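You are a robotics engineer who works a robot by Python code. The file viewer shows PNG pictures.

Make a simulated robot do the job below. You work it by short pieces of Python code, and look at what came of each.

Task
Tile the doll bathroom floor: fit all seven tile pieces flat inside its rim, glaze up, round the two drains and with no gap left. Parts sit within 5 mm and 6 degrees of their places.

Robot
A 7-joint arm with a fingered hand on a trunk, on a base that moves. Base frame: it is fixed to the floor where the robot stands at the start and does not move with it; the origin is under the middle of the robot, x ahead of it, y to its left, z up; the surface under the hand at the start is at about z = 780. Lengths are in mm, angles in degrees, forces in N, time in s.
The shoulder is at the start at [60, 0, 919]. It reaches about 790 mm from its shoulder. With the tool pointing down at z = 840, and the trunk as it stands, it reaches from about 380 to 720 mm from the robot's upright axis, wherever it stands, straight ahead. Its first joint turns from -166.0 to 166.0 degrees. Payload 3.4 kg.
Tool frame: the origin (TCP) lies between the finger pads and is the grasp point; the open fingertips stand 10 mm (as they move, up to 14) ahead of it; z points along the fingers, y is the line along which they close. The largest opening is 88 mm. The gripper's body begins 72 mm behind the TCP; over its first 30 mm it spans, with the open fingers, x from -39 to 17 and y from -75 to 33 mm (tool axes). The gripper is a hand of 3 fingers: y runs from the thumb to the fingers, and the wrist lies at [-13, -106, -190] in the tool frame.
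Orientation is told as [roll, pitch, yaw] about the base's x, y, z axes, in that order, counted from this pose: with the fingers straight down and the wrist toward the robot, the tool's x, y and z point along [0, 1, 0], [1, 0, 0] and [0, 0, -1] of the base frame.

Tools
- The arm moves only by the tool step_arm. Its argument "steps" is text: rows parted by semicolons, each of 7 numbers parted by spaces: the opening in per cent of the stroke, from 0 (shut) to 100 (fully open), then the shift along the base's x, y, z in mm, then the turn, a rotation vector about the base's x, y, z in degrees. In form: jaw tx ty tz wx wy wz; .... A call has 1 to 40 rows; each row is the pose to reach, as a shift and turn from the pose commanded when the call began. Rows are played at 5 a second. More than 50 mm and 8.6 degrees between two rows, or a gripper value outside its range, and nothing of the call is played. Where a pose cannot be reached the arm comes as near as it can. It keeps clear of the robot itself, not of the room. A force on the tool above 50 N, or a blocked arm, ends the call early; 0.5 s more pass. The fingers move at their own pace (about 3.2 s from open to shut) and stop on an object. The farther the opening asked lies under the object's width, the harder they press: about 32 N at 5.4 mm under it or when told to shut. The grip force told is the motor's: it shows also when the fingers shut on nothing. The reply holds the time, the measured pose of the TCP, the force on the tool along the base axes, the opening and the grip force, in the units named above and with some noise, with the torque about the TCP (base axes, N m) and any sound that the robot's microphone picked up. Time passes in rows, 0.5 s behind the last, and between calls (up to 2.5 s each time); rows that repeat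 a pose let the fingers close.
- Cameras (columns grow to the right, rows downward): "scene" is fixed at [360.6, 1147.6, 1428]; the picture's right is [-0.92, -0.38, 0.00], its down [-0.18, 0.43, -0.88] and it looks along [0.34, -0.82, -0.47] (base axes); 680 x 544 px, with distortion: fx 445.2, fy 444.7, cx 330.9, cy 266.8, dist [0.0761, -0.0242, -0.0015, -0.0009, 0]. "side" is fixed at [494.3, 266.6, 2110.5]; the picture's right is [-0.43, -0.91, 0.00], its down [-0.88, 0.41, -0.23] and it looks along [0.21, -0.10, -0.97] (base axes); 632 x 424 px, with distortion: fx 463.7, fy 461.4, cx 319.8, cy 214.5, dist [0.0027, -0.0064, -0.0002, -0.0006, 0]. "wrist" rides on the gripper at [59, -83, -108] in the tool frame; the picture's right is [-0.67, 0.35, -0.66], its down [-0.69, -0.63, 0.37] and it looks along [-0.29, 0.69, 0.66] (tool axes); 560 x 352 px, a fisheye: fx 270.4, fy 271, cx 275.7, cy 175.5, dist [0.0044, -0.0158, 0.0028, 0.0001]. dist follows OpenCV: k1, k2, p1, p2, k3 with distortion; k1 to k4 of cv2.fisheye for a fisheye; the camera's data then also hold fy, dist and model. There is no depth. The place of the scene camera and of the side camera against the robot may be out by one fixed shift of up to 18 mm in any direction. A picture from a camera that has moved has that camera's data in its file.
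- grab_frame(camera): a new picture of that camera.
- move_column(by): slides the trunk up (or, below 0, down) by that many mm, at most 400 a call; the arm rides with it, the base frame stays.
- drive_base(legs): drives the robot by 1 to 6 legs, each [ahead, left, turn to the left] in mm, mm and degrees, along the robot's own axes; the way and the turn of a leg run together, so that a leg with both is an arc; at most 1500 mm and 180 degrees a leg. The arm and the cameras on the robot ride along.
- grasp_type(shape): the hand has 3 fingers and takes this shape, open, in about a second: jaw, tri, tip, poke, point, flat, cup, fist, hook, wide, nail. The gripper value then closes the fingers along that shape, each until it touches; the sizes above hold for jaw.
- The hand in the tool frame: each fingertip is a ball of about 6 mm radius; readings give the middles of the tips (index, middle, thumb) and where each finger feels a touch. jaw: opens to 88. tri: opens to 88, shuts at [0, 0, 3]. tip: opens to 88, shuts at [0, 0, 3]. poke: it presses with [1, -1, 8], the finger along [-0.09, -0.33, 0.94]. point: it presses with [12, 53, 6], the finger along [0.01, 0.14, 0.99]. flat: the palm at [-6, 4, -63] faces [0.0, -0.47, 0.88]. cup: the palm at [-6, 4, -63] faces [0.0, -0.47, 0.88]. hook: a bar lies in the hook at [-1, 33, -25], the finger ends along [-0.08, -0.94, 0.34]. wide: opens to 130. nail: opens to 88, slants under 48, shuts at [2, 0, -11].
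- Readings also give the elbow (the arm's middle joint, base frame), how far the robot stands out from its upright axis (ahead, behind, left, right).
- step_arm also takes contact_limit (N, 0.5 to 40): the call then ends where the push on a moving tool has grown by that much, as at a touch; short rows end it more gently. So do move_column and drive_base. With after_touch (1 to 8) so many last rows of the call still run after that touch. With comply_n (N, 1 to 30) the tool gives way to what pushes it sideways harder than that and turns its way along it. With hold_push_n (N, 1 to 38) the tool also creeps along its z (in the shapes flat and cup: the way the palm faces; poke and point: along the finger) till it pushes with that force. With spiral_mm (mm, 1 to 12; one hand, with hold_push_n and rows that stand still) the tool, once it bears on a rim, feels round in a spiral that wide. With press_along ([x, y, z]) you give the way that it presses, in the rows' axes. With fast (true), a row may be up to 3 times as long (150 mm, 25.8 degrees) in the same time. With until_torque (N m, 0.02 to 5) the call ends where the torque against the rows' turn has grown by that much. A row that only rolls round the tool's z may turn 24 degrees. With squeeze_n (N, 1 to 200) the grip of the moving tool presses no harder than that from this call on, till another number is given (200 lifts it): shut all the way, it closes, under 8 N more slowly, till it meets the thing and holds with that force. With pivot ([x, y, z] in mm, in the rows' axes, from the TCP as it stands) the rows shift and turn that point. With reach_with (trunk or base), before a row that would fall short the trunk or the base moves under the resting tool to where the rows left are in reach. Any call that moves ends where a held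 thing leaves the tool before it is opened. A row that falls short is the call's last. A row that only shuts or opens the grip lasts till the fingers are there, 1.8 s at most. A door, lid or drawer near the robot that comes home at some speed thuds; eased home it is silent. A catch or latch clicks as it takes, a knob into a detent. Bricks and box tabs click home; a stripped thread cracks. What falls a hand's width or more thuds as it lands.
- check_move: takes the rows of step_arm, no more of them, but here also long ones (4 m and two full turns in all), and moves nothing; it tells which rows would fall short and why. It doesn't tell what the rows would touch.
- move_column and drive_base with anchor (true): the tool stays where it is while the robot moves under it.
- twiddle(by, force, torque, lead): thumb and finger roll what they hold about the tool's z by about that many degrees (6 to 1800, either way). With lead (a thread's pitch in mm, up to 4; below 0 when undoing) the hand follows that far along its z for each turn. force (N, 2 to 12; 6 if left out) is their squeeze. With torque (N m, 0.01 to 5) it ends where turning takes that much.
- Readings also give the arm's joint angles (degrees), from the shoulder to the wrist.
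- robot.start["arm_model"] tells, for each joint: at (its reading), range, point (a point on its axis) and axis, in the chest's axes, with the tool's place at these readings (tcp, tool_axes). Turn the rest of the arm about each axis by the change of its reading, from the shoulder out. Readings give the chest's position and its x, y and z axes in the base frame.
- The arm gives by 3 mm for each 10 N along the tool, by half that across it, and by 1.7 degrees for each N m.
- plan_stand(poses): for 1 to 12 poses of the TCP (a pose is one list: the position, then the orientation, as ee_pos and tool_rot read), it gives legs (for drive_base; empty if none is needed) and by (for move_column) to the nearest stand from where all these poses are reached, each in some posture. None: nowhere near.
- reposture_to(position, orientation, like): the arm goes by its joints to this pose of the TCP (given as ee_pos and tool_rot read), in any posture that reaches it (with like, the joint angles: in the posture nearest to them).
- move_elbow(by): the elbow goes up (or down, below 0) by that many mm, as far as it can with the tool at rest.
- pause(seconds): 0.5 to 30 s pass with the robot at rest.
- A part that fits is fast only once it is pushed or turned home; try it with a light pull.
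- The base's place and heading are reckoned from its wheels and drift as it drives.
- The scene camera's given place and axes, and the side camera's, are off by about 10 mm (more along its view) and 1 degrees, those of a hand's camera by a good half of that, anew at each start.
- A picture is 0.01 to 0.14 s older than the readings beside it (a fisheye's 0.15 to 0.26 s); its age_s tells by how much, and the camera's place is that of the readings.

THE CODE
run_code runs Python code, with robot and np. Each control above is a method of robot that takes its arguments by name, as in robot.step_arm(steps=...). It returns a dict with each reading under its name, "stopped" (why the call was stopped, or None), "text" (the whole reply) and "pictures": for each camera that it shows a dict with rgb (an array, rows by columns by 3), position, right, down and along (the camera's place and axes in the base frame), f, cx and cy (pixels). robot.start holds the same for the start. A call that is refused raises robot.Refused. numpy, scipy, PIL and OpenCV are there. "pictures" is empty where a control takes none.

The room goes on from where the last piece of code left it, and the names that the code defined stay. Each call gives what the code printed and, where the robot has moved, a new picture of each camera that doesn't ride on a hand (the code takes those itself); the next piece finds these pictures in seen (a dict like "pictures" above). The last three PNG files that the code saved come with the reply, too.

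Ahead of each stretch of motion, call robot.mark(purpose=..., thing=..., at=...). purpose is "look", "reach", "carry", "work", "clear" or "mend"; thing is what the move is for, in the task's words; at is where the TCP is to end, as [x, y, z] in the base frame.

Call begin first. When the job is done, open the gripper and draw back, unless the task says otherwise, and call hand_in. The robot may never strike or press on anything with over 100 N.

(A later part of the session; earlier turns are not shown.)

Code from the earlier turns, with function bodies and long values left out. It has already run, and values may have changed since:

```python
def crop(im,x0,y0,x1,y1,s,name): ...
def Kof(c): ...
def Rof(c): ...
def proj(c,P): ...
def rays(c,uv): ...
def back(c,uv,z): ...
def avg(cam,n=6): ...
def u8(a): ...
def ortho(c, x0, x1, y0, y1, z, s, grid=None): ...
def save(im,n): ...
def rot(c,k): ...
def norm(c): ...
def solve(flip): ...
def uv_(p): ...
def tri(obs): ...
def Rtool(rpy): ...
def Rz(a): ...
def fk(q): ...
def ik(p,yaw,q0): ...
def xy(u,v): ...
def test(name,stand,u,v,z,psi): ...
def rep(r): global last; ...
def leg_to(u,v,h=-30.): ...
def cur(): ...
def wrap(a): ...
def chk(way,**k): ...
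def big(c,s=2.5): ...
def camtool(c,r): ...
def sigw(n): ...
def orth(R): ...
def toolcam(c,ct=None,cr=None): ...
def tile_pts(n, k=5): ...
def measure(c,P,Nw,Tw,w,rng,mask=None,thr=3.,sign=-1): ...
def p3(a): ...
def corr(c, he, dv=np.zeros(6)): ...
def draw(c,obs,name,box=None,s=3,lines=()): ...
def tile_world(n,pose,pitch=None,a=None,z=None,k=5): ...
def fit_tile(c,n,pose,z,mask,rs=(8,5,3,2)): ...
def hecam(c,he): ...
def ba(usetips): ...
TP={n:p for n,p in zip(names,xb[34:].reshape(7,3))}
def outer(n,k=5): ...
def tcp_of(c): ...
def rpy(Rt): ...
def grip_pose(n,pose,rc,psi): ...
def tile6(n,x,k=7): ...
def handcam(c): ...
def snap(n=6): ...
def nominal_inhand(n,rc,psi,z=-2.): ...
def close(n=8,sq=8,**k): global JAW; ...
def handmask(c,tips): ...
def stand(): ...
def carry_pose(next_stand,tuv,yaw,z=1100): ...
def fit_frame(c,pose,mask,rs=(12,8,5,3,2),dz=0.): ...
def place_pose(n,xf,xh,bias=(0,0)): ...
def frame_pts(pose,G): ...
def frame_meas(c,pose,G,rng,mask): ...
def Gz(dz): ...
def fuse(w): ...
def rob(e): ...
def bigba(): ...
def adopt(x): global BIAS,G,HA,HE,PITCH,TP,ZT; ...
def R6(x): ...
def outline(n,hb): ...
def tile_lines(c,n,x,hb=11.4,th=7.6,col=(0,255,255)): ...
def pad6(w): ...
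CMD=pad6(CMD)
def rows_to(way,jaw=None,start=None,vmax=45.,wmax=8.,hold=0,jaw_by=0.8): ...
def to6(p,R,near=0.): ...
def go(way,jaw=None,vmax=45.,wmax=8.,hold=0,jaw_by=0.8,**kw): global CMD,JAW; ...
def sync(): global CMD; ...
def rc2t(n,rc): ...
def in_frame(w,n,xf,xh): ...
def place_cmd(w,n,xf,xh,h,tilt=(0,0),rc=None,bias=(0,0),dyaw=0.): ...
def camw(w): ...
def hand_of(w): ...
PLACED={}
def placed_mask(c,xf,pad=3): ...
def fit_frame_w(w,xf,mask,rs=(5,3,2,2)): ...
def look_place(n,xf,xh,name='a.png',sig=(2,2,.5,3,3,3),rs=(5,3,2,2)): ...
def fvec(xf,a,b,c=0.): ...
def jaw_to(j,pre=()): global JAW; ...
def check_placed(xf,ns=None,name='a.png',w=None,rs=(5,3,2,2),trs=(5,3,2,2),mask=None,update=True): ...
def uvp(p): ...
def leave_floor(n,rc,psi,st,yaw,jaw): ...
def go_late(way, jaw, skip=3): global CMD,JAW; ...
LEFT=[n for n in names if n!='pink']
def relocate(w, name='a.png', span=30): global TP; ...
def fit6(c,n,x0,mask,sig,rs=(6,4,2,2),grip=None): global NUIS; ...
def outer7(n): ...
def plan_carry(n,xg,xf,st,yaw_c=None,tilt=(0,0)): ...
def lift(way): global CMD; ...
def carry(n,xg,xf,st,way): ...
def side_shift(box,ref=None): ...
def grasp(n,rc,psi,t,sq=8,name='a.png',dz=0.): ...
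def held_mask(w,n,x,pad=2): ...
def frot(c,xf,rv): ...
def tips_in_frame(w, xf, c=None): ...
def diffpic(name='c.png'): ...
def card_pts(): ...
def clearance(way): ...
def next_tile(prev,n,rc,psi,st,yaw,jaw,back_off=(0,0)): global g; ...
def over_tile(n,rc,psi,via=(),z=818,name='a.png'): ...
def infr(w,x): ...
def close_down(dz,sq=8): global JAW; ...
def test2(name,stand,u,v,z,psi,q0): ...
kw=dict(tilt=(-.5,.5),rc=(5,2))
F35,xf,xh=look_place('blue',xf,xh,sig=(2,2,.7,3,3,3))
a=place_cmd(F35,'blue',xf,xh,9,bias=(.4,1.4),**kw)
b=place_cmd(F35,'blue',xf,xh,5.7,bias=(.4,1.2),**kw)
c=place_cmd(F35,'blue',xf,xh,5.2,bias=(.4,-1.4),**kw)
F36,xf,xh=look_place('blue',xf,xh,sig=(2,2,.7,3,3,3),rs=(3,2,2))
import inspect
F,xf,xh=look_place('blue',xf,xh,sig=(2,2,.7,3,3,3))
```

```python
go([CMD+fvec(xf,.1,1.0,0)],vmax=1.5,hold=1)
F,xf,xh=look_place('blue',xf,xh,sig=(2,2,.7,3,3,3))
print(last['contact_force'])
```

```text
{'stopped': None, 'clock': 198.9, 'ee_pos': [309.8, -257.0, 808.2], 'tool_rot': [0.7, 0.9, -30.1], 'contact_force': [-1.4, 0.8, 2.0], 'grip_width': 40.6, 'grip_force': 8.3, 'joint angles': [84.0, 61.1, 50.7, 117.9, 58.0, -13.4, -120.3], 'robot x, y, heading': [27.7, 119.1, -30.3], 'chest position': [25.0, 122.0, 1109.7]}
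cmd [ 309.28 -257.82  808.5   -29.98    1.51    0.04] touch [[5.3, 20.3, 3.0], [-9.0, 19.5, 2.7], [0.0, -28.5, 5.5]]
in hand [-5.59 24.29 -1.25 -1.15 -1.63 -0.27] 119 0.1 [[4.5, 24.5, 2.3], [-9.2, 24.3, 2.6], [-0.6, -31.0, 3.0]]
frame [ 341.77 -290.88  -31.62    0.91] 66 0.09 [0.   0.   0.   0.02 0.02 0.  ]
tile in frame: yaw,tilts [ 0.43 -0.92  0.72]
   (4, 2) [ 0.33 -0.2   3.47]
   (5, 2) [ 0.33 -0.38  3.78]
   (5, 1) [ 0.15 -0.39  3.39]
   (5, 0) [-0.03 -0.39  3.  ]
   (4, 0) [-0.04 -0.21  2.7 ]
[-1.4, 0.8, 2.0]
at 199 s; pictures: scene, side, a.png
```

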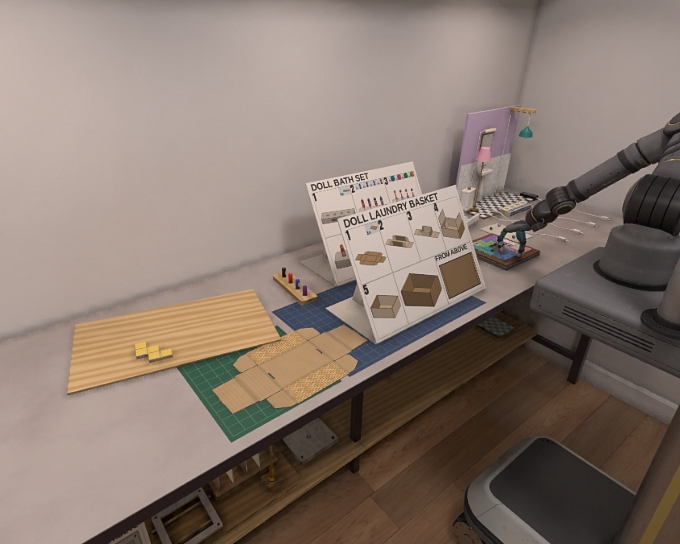

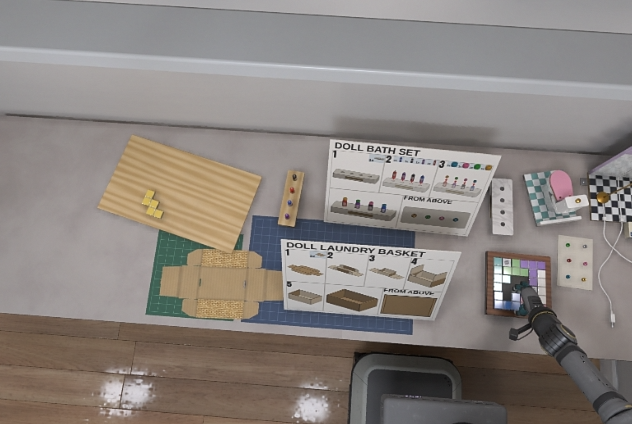

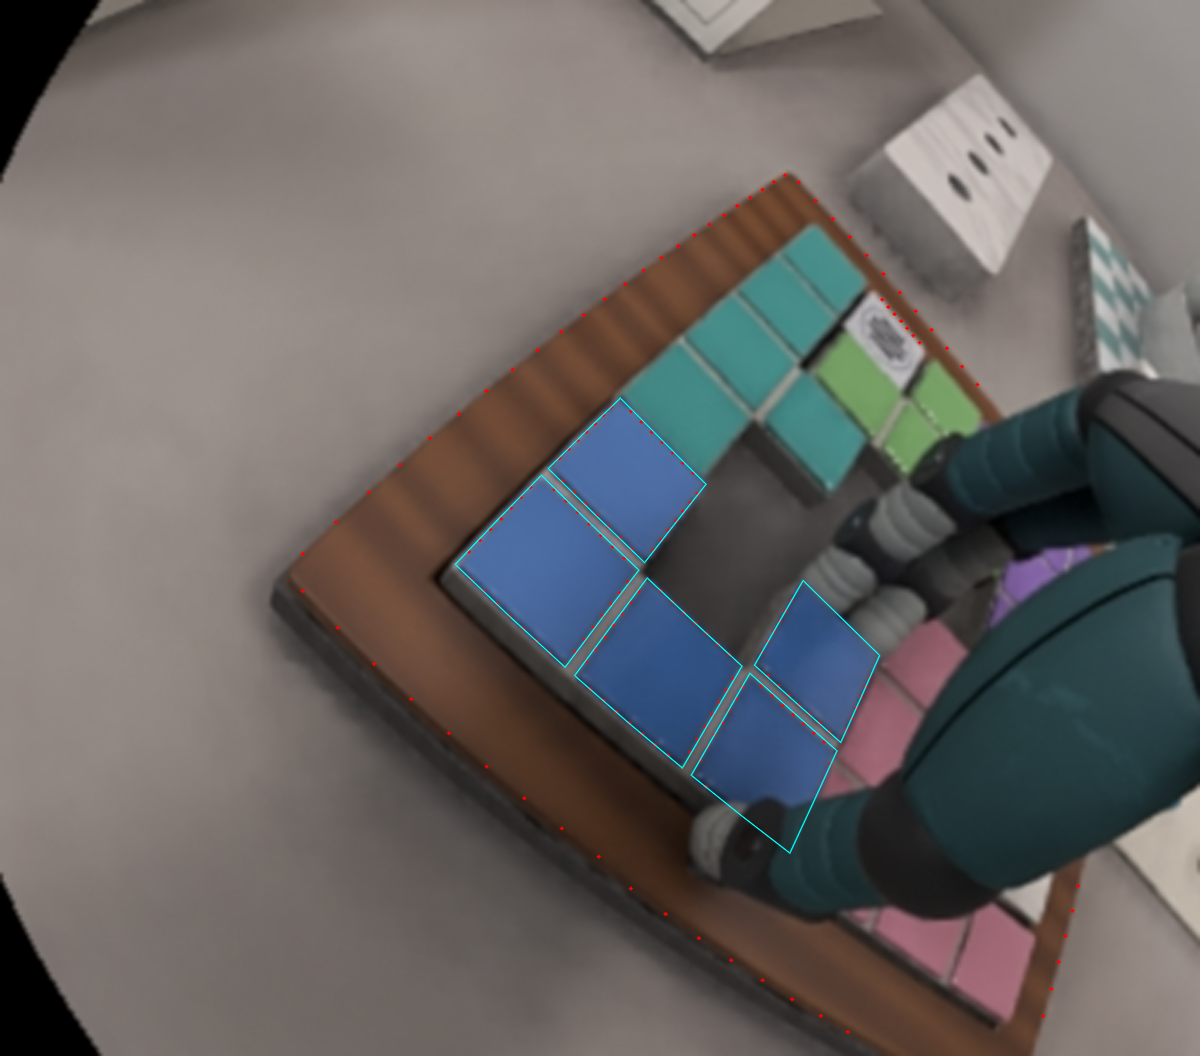

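```python
robot.mark(purpose='clear',thing='blue tile piece',at=CMD[:3].round().tolist())
jaw_to(62,pre=(49,54))
PLACED['blue']=np.zeros(3); PLACED['pink']=np.array([.2,-.5,0])
F,xf=check_placed(xf,trs=(4,3,2,2),ns=['blue','teal','pink','green'])
print(tips_in_frame(F,xf))
```

```text
{'stopped': None, 'clock': 200.5, 'ee_pos': [311.4, -257.8, 807.1], 'tool_rot': [0.7, 0.8, -30.1], 'contact_force': [-0.4, -0.2, 0.1], 'grip_width': 57.8, 'grip_force': 0.1, 'joint angles': [84.1, 61.4, 50.8, 117.9, 57.7, -13.5, -120.2], 'robot x, y, heading': [27.7, 119.1, -30.3], 'chest position': [25.3, 121.8, 1109.5]}
[[5.3, 32.4, 4.9], [-8.6, 33.1, 2.7], [-0.2, -38.9, 2.5]] None
frame [ 341.98 -290.2   -31.55    0.59] 64 0.1
   blue free [ 1.91 -0.45  6.61] yaw 1.42 tilt [-0.39 -0.47] 134 0.14
   blue flat [ 1.55 -0.32  7.3 ] yaw 1.54 tilt [-0. -0.] 134 0.19
   teal free [-0.    1.04  7.65] yaw 0.08 tilt [ 0.   -0.24] 140 0.11
   teal flat [0.22 1.01 7.3 ] yaw 0.08 tilt [-0. -0.] 140 0.14
   pink free [-0.26 -0.36  7.61] yaw 0.0 tilt [-0.65 -0.76] 55 0.12
   pink flat [-0.08 -0.66  7.3 ] yaw 0.13 tilt [-0. -0.] 55 0.17
   green free [-0.39 -0.4   8.39] yaw 1.21 tilt [ 0.73 -1.09] 54 0.07
   green flat [ 1.41 -0.96  7.3 ] yaw 0.57 tilt [-0. -0.] 54 0.16
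[[-12.3  19.2   7.1]
 [-11.2   5.3   9.1]
 [-83.4  11.8  10.6]]
at 201 s; pictures: scene, side, a.png
```

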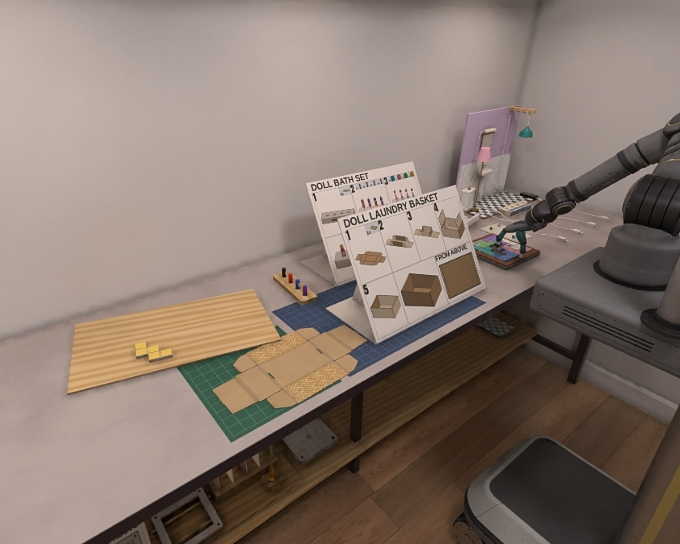

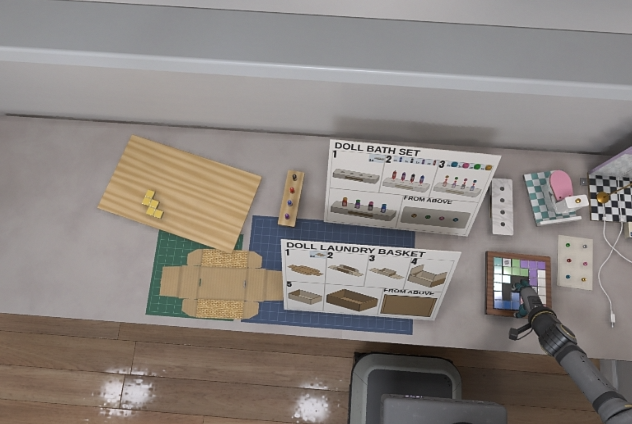

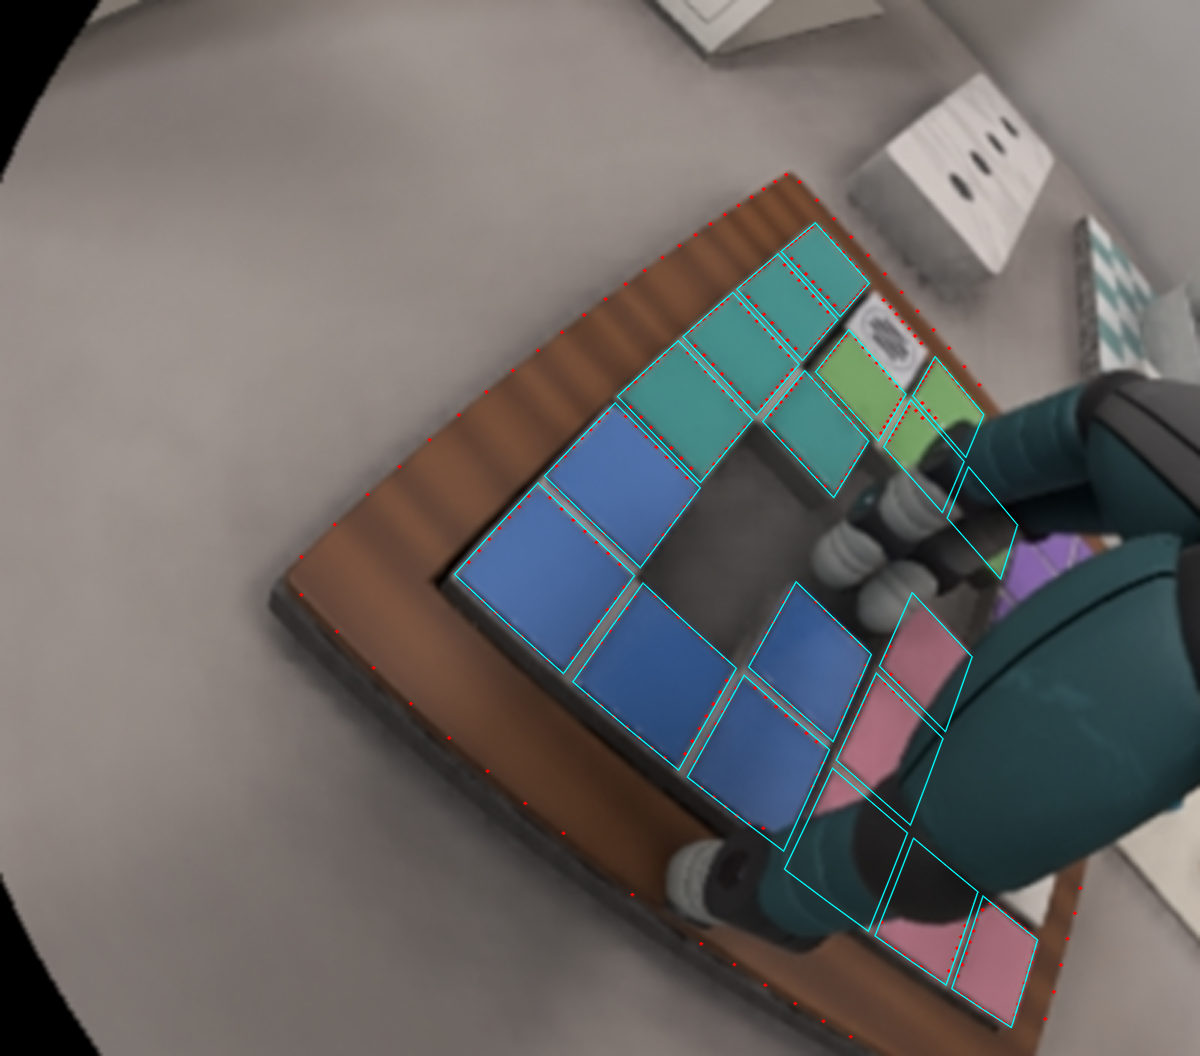

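```python
t=CMD+fvec(xf,-8.3,1.0,0.5)
robot.mark(purpose='work',thing='blue tile piece',at=t[:3].round().tolist())
go([t],vmax=2.0,hold=1,contact_limit=4.)
F,xf=check_placed(xf,trs=(6,4,3,2,2),ns=['blue','teal','pink','green'])
print(tips_in_frame(F,xf))
```

```text
{'stopped': None, 'clock': 202.1, 'ee_pos': [304.2, -251.9, 807.2], 'tool_rot': [0.7, 0.8, -30.1], 'contact_force': [0.2, 0.2, 0.3], 'grip_width': 53.8, 'grip_force': 0.0, 'joint angles': [86.3, 61.5, 51.6, 119.7, 55.7, -14.1, -119.5], 'robot x, y, heading': [27.7, 119.1, -30.3], 'chest position': [25.3, 121.8, 1109.6]}
cmd [ 302.73 -252.62  809.    -29.98    1.51    0.04] touch None
frame [ 341.83 -289.77  -31.56    0.58] 70 0.09
   blue free [-0.37  0.14  7.03] yaw -0.35 tilt [-0.11 -0.57] 127 0.12
   blue flat [-0.53  0.18  7.3 ] yaw -0.35 tilt [-0. -0.] 127 0.14
   teal free [-0.37  1.03  7.98] yaw 0.1 tilt [ 0.13 -0.23] 140 0.11
   teal flat [0.18 0.97 7.3 ] yaw 0.09 tilt [-0. -0.] 140 0.17
   pink free [-0.28 -0.35  7.86] yaw -0.08 tilt [-0.24 -0.55] 42 0.09
   pink flat [ 0.1  -0.79  7.3 ] yaw -0.14 tilt [-0.  0.] 42 0.13
   green free [-0.9  -0.25  8.59] yaw 1.42 tilt [ 1.09 -1.12] 56 0.06
   green flat [ 1.54 -0.94  7.3 ] yaw 0.77 tilt [-0. -0.] 57 0.18
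[[-20.8  19.8   7.3]
 [-19.7   5.9   9.3]
 [-86.9  11.2  10.8]]
at 202 s; pictures: scene, side, a.png
```

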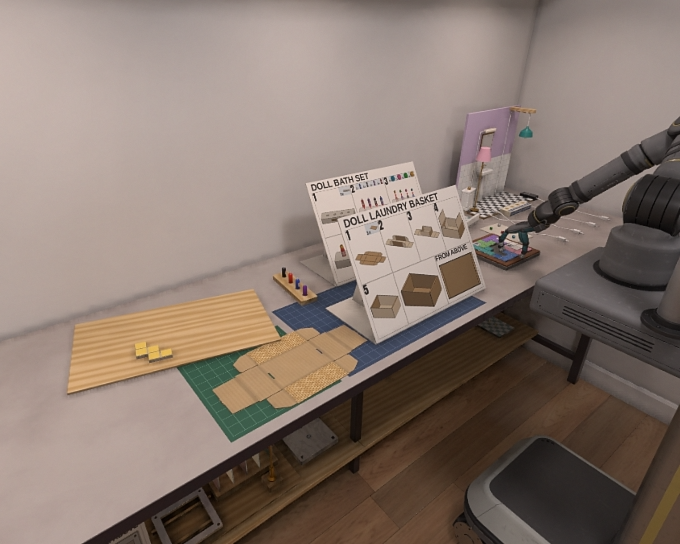

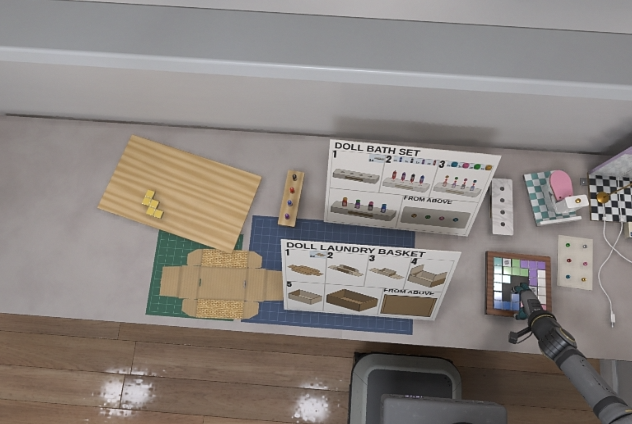

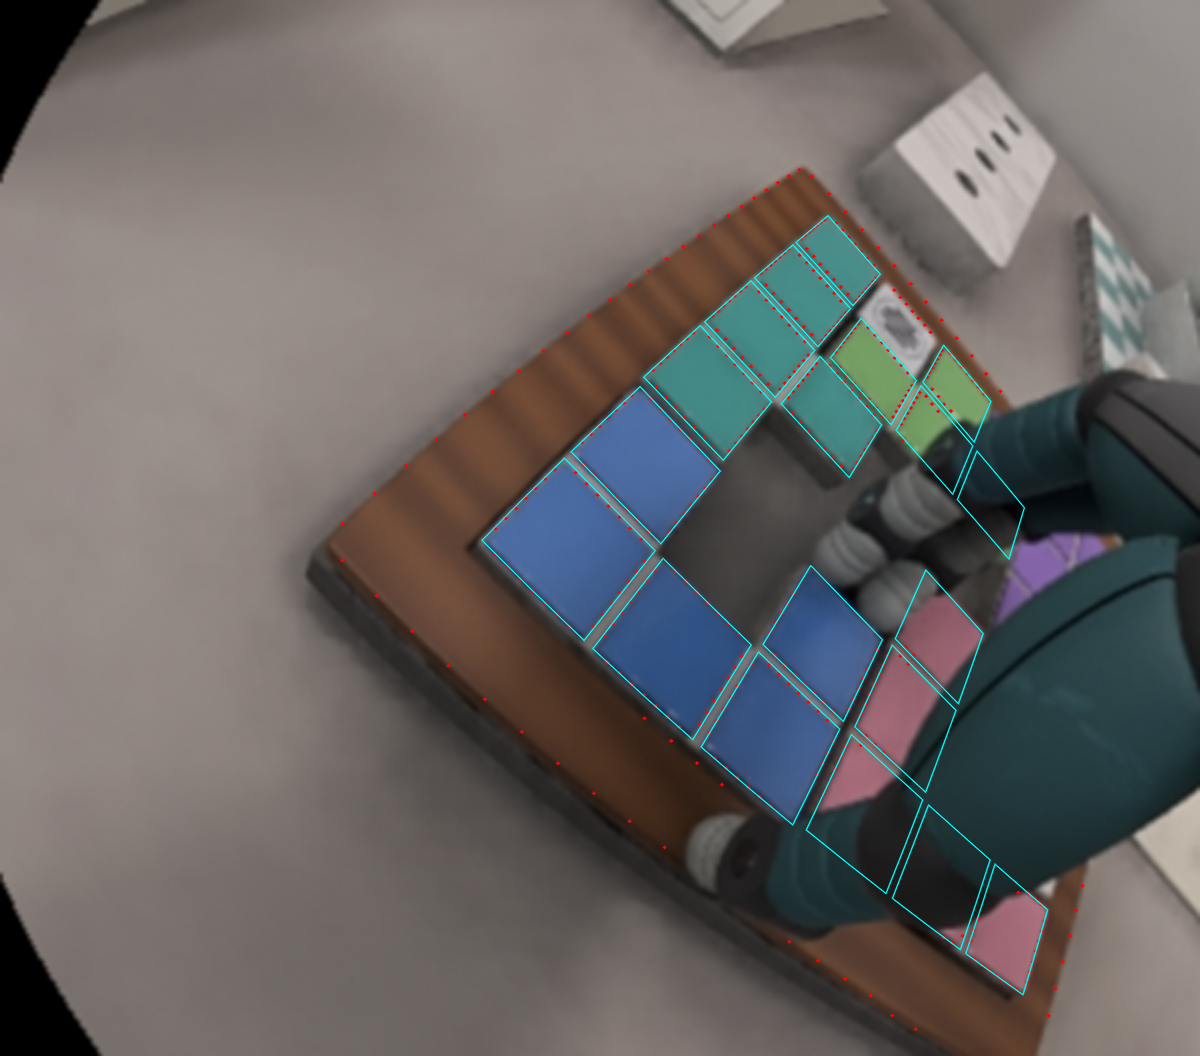

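```python
if 'blue' in LEFT: LEFT.remove('blue')
PLACED['green']=np.array([.8,-1.1,0.])
print(LEFT,PLACED,TP['yellow'])
import types
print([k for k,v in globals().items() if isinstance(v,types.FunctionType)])
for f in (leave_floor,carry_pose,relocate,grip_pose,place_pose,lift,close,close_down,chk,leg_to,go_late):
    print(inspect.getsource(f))
```

```text
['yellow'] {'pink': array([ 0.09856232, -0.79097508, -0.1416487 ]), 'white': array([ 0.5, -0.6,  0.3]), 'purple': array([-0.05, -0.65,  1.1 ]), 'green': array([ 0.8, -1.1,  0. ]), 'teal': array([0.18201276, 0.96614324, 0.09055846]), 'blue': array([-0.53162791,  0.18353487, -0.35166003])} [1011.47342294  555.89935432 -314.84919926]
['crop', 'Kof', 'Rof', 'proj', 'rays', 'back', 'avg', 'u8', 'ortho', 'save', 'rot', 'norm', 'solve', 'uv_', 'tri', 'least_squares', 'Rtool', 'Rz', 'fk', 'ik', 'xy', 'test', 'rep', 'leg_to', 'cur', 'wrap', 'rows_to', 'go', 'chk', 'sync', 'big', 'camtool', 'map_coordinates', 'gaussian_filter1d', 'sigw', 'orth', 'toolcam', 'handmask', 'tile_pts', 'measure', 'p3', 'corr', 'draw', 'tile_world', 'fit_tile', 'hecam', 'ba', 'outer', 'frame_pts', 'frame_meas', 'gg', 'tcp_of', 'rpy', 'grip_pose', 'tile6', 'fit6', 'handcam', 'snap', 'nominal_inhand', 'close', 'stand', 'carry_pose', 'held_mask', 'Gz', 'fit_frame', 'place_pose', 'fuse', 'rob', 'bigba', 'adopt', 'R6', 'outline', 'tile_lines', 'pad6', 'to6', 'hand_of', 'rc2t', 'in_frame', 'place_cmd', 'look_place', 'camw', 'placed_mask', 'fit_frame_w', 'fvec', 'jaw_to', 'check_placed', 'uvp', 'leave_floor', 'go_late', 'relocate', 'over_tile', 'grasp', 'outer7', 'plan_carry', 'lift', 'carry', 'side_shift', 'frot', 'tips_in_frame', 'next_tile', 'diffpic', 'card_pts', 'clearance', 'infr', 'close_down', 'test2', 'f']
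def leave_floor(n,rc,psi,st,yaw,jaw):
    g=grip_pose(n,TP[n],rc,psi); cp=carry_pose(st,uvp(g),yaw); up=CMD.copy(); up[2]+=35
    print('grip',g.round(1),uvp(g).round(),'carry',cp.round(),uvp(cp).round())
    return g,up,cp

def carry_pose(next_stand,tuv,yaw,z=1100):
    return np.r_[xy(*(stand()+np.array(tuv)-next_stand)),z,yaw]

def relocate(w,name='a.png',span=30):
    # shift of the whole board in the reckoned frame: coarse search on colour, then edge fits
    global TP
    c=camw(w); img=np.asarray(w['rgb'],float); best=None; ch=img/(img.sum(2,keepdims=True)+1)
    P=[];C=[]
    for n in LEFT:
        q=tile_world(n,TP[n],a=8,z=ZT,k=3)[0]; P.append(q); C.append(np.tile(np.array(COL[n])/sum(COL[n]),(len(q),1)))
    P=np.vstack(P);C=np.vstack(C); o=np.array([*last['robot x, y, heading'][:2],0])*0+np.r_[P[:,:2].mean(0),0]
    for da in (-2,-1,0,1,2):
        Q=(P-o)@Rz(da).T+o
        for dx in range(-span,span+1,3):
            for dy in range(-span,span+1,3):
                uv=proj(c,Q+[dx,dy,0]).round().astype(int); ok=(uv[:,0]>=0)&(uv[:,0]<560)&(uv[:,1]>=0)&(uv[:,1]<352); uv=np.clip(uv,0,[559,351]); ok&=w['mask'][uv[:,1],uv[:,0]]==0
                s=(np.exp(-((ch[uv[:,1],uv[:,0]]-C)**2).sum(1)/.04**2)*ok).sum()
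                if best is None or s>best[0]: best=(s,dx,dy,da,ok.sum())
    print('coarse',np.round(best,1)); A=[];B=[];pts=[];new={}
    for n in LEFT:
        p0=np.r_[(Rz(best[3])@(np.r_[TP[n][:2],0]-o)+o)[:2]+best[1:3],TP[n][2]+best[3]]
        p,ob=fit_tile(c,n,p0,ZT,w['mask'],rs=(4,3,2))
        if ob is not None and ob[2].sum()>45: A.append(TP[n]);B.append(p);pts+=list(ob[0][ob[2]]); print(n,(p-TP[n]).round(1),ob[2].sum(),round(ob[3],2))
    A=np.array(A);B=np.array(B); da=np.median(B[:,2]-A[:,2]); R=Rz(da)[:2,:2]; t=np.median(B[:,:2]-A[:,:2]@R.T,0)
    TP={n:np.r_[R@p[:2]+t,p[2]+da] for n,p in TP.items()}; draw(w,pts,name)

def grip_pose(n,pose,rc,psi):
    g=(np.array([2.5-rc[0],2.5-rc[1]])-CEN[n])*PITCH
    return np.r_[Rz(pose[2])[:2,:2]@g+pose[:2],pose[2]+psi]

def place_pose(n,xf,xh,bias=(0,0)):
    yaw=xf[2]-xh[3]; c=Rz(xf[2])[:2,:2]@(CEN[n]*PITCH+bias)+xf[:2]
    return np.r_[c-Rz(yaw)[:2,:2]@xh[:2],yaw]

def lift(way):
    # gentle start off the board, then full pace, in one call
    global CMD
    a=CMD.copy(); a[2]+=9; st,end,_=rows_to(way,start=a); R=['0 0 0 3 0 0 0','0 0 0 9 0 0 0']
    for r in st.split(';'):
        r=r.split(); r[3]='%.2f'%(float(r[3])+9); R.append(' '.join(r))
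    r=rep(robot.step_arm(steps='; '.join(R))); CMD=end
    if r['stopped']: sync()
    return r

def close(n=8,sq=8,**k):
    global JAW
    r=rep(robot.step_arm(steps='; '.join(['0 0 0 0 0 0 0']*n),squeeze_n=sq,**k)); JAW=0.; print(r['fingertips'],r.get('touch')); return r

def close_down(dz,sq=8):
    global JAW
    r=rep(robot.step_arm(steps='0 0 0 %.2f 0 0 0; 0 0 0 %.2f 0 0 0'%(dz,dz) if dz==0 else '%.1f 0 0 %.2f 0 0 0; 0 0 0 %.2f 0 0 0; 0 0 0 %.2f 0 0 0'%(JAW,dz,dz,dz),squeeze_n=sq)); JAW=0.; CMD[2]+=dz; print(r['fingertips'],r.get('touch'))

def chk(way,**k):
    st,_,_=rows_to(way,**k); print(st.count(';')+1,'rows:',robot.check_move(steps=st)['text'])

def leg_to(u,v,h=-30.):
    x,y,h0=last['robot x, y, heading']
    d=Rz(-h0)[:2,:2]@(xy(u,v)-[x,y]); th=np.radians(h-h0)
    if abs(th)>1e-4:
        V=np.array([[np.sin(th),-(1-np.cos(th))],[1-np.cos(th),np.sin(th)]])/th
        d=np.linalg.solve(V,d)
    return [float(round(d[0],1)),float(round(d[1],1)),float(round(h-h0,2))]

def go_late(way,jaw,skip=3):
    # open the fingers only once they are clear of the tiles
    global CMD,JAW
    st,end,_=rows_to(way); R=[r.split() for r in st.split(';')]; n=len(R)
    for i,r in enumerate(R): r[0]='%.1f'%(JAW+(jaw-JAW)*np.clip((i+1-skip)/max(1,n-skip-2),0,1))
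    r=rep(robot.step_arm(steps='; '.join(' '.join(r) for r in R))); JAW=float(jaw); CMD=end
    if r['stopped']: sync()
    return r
at 202 s; pictures: none, as the robot has not moved
```

```python
n='yellow'; rc=(2.5,1.92); psi=0
print(stand())
for st in [(120,850),(120,900),(120,950),(120,1000),(120,1050)]:
  for yaw in (10,45):
    g,up,cp=leave_floor(n,rc,psi,st,yaw,72); up+=fvec(xf,3,0)
    full=cp.copy()
    q=uvp(cp); q[1]=min(q[1],uvp(xf)[1]+70); q[0]=min(q[0],uvp(xf)[0]+70); cp[:2]=xy(*q)
    clearance([up,cp])
    try: chk([up,cp,(full[0],full[1],830,45),(full[0],full[1],796,45)])
    except Exception as e: print(e)
  test2('y',st,*uvp(g),796,75,last['joint angles'])
```

```text
[-35.56109642 116.99362514]
grip [1018.6  559.  -314.8] [603. 993.] carry [ 517.    2. 1100.   10.] [447. 260.]
card clearance 122
19 rows: every row is in reach
fingertips at the last pose, as now bent (base frame): [[538.0, 29.0, 791.0], [548.0, 19.0, 792.0], [495.0, -22.0, 793.0]]
grip [1018.6  559.  -314.8] [603. 993.] carry [ 517.    2. 1100.   45.] [447. 260.]
card clearance 111
23 rows: every row is in reach
fingertips at the last pose, as now bent (base frame): [[538.0, 29.0, 791.0], [548.0, 19.0, 792.0], [495.0, -22.0, 793.0]]
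y (120, 850) 75 [  -5.   52.    0.   98.   70.   37. -130.] 0.0 elbow [ 407.  871. 1240.] wrist [588. 888. 986.]
grip [1018.6  559.  -314.8] [603. 993.] carry [ 492.  -41. 1100.   10.] [447. 210.]
card clearance 122
19 rows: every row is in reach
fingertips at the last pose, as now bent (base frame): [[513.0, -14.0, 791.0], [523.0, -24.0, 792.0], [470.0, -66.0, 793.0]]
grip [1018.6  559.  -314.8] [603. 993.] carry [ 492.  -41. 1100.   45.] [447. 210.]
card clearance 111
22 rows: every row is in reach
fingertips at the last pose, as now bent (base frame): [[513.0, -14.0, 791.0], [523.0, -24.0, 792.0], [470.0, -66.0, 793.0]]
y (120, 900) 75 [   2.   52.    0.   99.   66.   40. -133.] 0.0 elbow [ 407.  893. 1241.] wrist [588. 888. 986.]
grip [1018.6  559.  -314.8] [603. 993.] carry [ 467.  -85. 1100.   10.] [447. 160.]
card clearance 122
18 rows: every row is in reach
fingertips at the last pose, as now bent (base frame): [[488.0, -57.0, 791.0], [498.0, -67.0, 792.0], [445.0, -109.0, 793.0]]
grip [1018.6  559.  -314.8] [603. 993.] carry [ 467.  -85. 1100.   45.] [447. 160.]
card clearance 111
21 rows: every row is in reach
fingertips at the last pose, as now bent (base frame): [[488.0, -57.0, 791.0], [498.0, -67.0, 792.0], [445.0, -109.0, 793.0]]
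y (120, 950) 75 [   9.   53.    0.   98.   61.   43. -134.] 0.0 elbow [ 406.  915. 1239.] wrist [588. 888. 986.]
grip [1018.6  559.  -314.8] [603. 993.] carry [ 442. -128. 1100.   10.] [447. 110.]
card clearance 122
18 rows: every row is in reach
fingertips at the last pose, as now bent (base frame): [[463.0, -101.0, 791.0], [473.0, -111.0, 792.0], [420.0, -152.0, 793.0]]
grip [1018.6  559.  -314.8] [603. 993.] carry [ 442. -128. 1100.   45.] [447. 110.]
card clearance 111
20 rows: every row is in reach
fingertips at the last pose, as now bent (base frame): [[463.0, -101.0, 791.0], [473.0, -111.0, 792.0], [420.0, -152.0, 793.0]]
y (120, 1000) 75 [  15.   54.    0.   95.   55.   47. -135.] 0.0 elbow [ 403.  938. 1233.] wrist [588. 888. 986.]
grip [1018.6  559.  -314.8] [603. 993.] carry [ 417. -171. 1100.   10.] [447.  60.]
card clearance 122
17 rows: every row is in reach
fingertips at the last pose, as now bent (base frame): [[438.0, -144.0, 791.0], [448.0, -154.0, 792.0], [395.0, -196.0, 793.0]]
grip [1018.6  559.  -314.8] [603. 993.] carry [ 417. -171. 1100.   45.] [447.  60.]
card clearance 111
20 rows: every row is in reach
fingertips at the last pose, as now bent (base frame): [[438.0, -144.0, 791.0], [448.0, -154.0, 792.0], [395.0, -196.0, 793.0]]
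y (120, 1050) 75 [  22.   56.    0.   90.   50.   52. -135.] 0.0 elbow [ 400.  963. 1224.] wrist [588. 888. 986.]
at 202 s; pictures: scene, side
```

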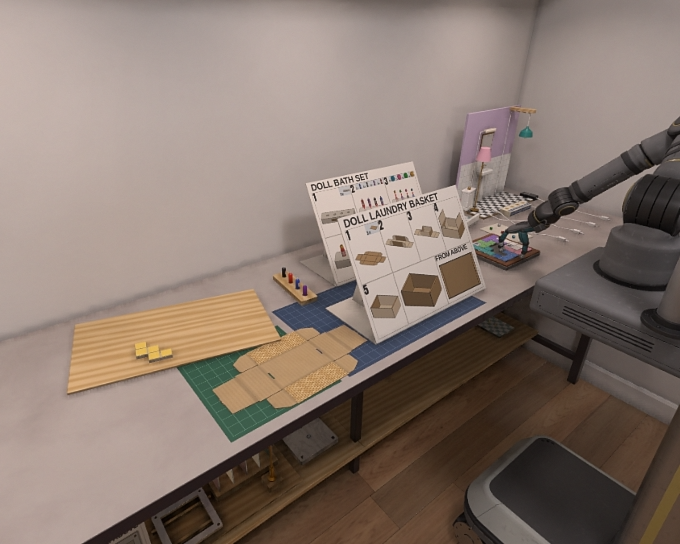

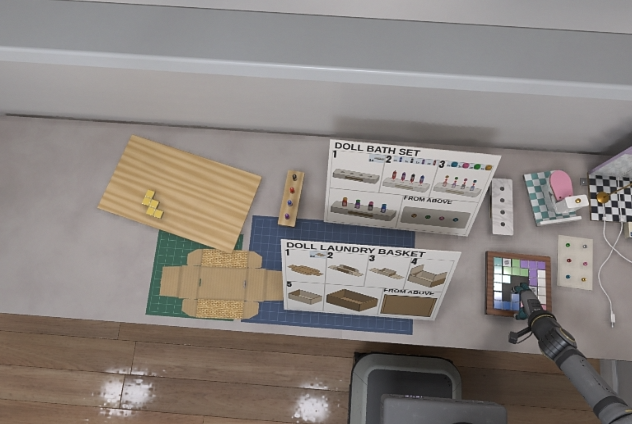

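```python
next_tile('blue',n,rc,psi,(120,950),20,72,back_off=(3,1))
```

```text
grip [1018.6  559.  -314.8] [603. 993.] carry [ 467.  -85. 1100.   20.] [447. 160.]
card clearance 117
{'stopped': None, 'clock': 204.8, 'ee_pos': [382.5, -231.5, 1099.2], 'tool_rot': [-0.6, 0.2, 19.9], 'contact_force': [0.0, 0.6, 0.0], 'grip_width': 63.2, 'grip_force': 0.1, 'joint angles': [45.1, 19.7, 18.6, 87.5, 32.0, 68.2, -89.0], 'robot x, y, heading': [27.7, 119.1, -30.3], 'chest position': [25.6, 121.9, 1109.6]}
{'stopped': None, 'clock': 209.4, 'ee_pos': [930.2, 389.2, 1098.6], 'tool_rot': [-0.5, 0.3, 18.6], 'contact_force': [-0.2, 0.3, 0.0], 'grip_width': 63.2, 'grip_force': 0.0, 'joint angles': [45.1, 19.7, 18.6, 87.6, 32.1, 68.1, -89.1], 'robot x, y, heading': [576.0, 747.9, -31.4], 'chest position': [580.6, 750.2, 1109.7]}
coarse [ 32.2   6.  -12.    2.   60. ]
yellow [  4.9 -14.1  -0.6] 100 0.4
[1023.60653871  544.82959054   44.54358942]
10 rows: every row is in reach
fingertips at the last pose, as now bent (base frame): [[1046.0, 575.0, 792.0], [1056.0, 565.0, 794.0], [996.0, 519.0, 795.0]]
card clearance 215
at 209 s; pictures: scene, side, b.png, a.png
```

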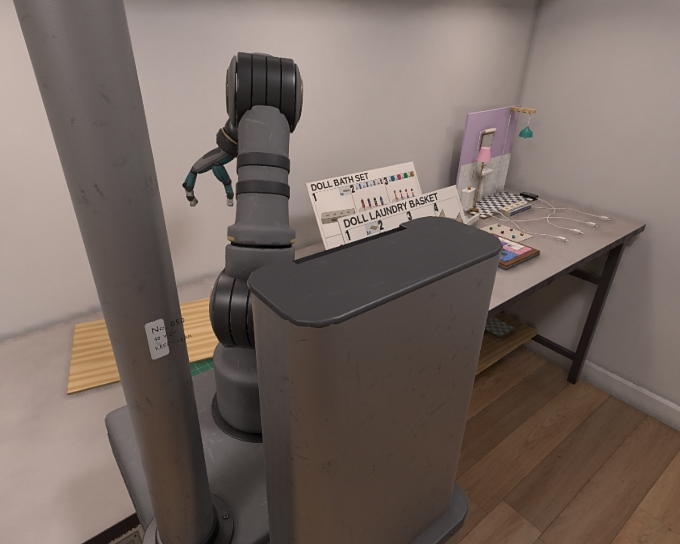

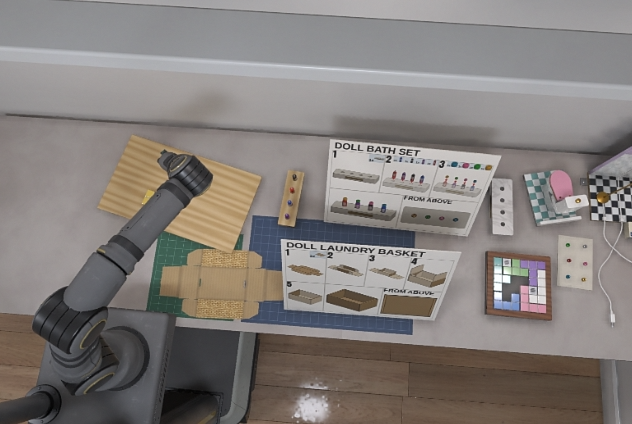

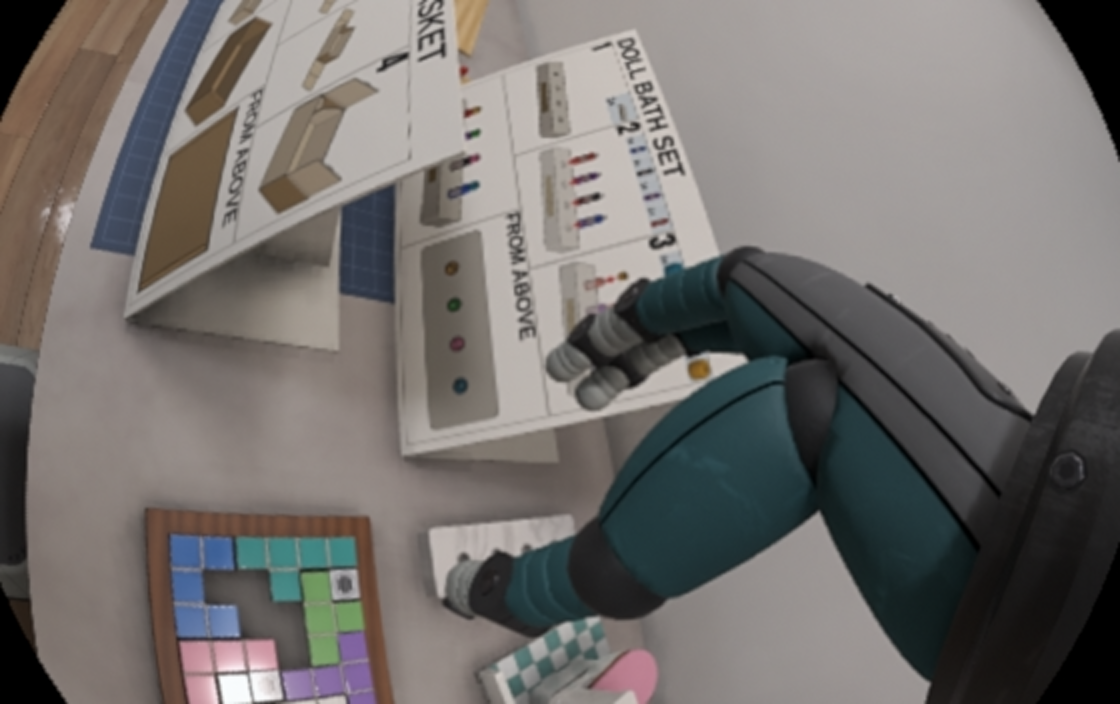

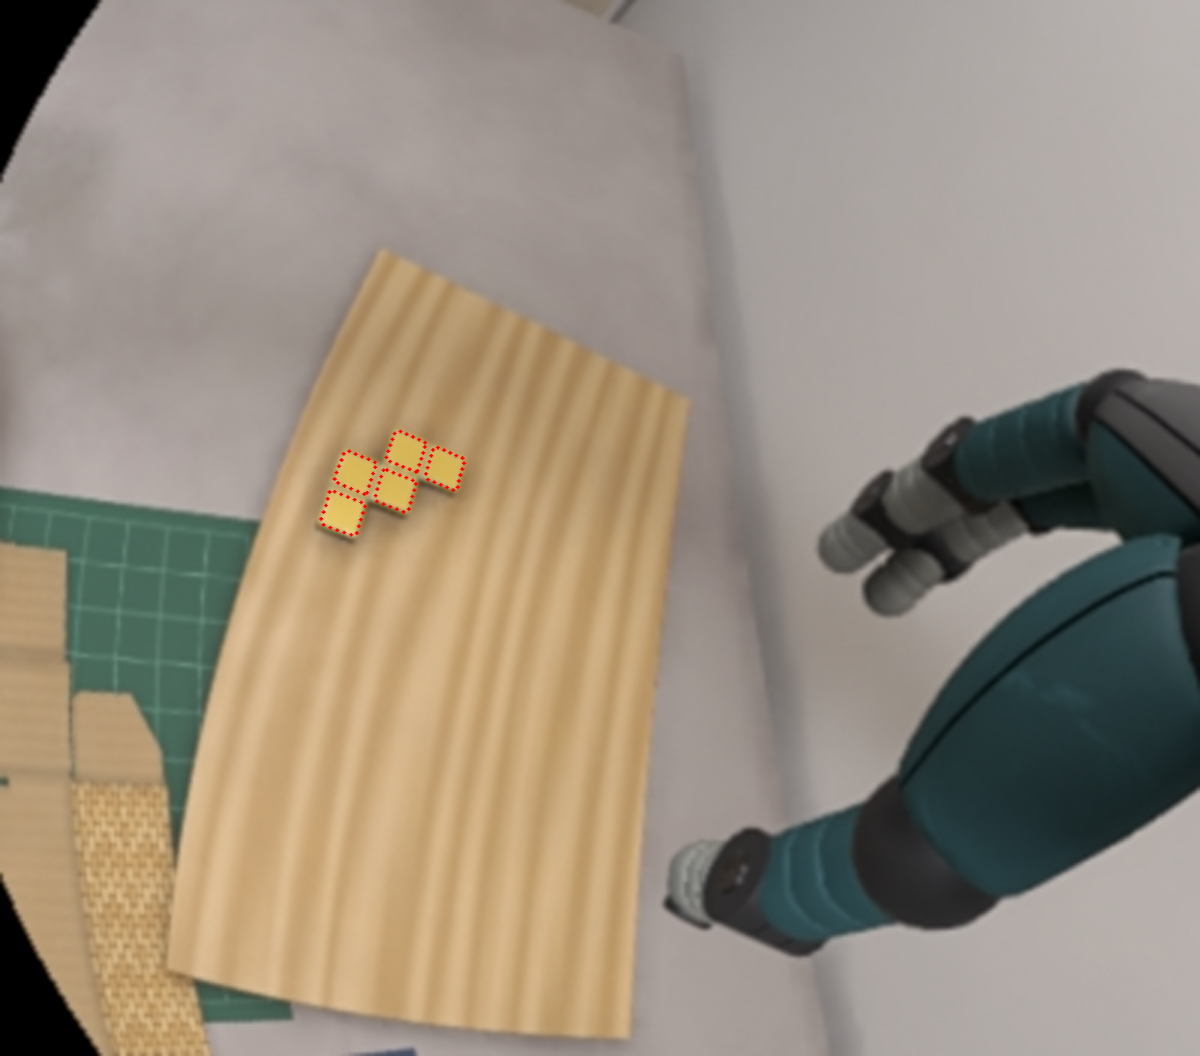

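```python
B,t=over_tile(n,rc,psi)
```

```text
{'stopped': None, 'clock': 212.3, 'ee_pos': [1026.5, 547.9, 819.0], 'tool_rot': [-0.7, 0.0, 44.6], 'contact_force': [-0.4, -0.1, -0.4], 'grip_width': 63.2, 'grip_force': 0.1, 'joint angles': [28.7, 53.1, 26.8, 99.1, 30.2, 32.8, -114.2], 'robot x, y, heading': [575.9, 747.8, -31.4], 'chest position': [581.1, 750.3, 1109.7]}
cmd [1026.09  545.73  818.     44.54    0.      0.  ] touch None
tile [1018.9   542.4   797.58 -314.9     0.      0.08] [2.49 0.58 0.62 0.56 0.   0.08] 122 0.13
step [  1.89  -1.25 -21.48   0.44   0.52   0.38]
at 212 s; pictures: scene, side, a.png
```

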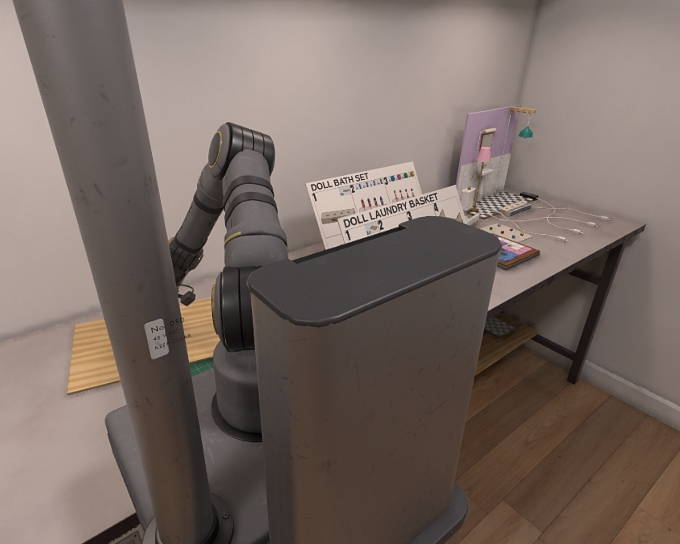

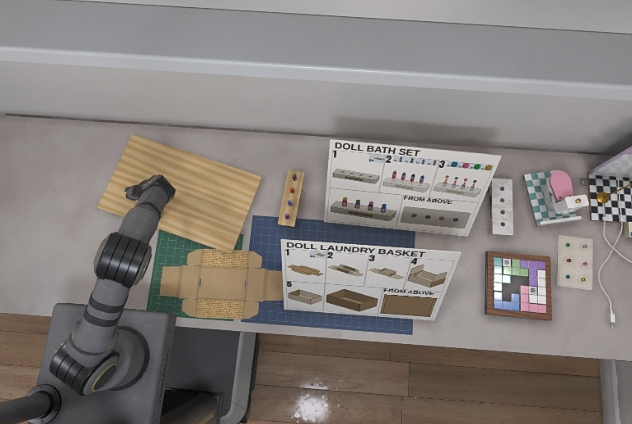

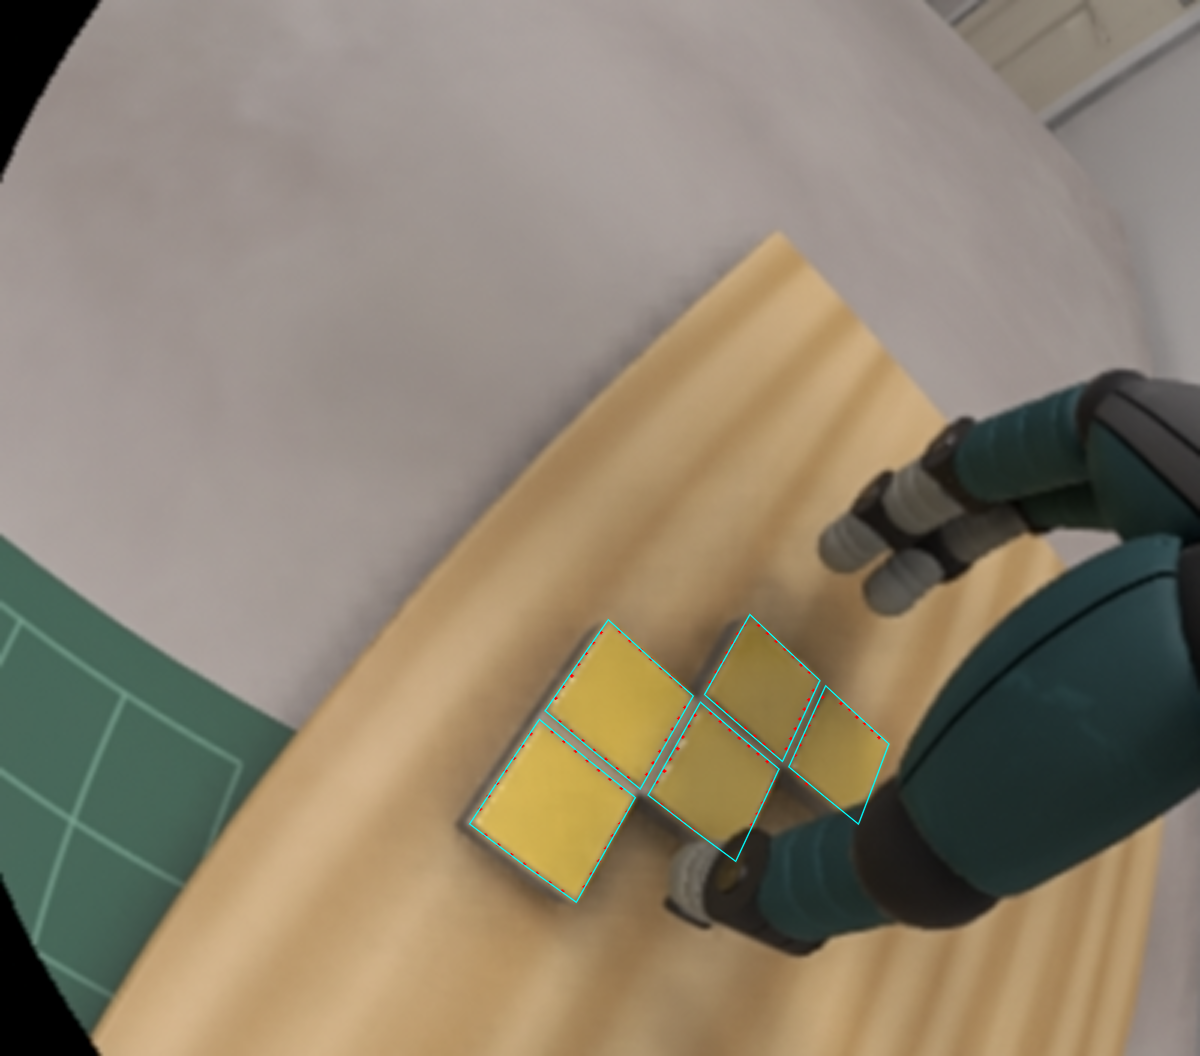

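```python
xg=grasp(n,rc,psi,t,dz=-.3)
```

```text
{'stopped': None, 'clock': 214.1, 'ee_pos': [1027.9, 545.3, 796.8], 'tool_rot': [0.2, 0.3, 45.0], 'contact_force': [-0.7, -0.3, 1.4], 'grip_width': 63.1, 'grip_force': 0.1, 'joint angles': [27.5, 57.6, 25.5, 95.3, 28.9, 33.2, -114.4], 'robot x, y, heading': [575.9, 747.7, -31.4], 'chest position': [581.1, 750.3, 1109.7]}
cmd [1027.98  544.47  796.22   44.98    0.52    0.38] touch [None, [-7.6, 38.2, 10.5], None]
before closing [ 0.81  1.52 -1.03 -0.03  0.05  0.  ] 116 0.13
{'stopped': None, 'clock': 215.9, 'ee_pos': [1028.0, 545.0, 796.6], 'tool_rot': [0.2, 0.3, 45.0], 'contact_force': [-0.6, 0.2, 0.7], 'grip_width': 42.8, 'grip_force': 8.1, 'joint angles': [27.5, 57.7, 25.6, 95.3, 29.0, 33.1, -114.5], 'robot x, y, heading': [575.9, 747.7, -31.4], 'chest position': [581.1, 750.3, 1109.7]}
[[5.6, 28.6, 2.4], [-9.7, 28.2, 3.4], [-0.5, -26.8, 1.9]] [[4.7, 23.7, 2.6], [-8.7, 24.8, 4.1], [-0.7, -23.1, 1.5]]
held [-7.98  6.31  0.19 -0.28  0.24  0.01] [ 1.67  2.31  0.19 -0.28  0.24  0.01] 99 0.09
at 216 s; pictures: scene, side, a.png
```

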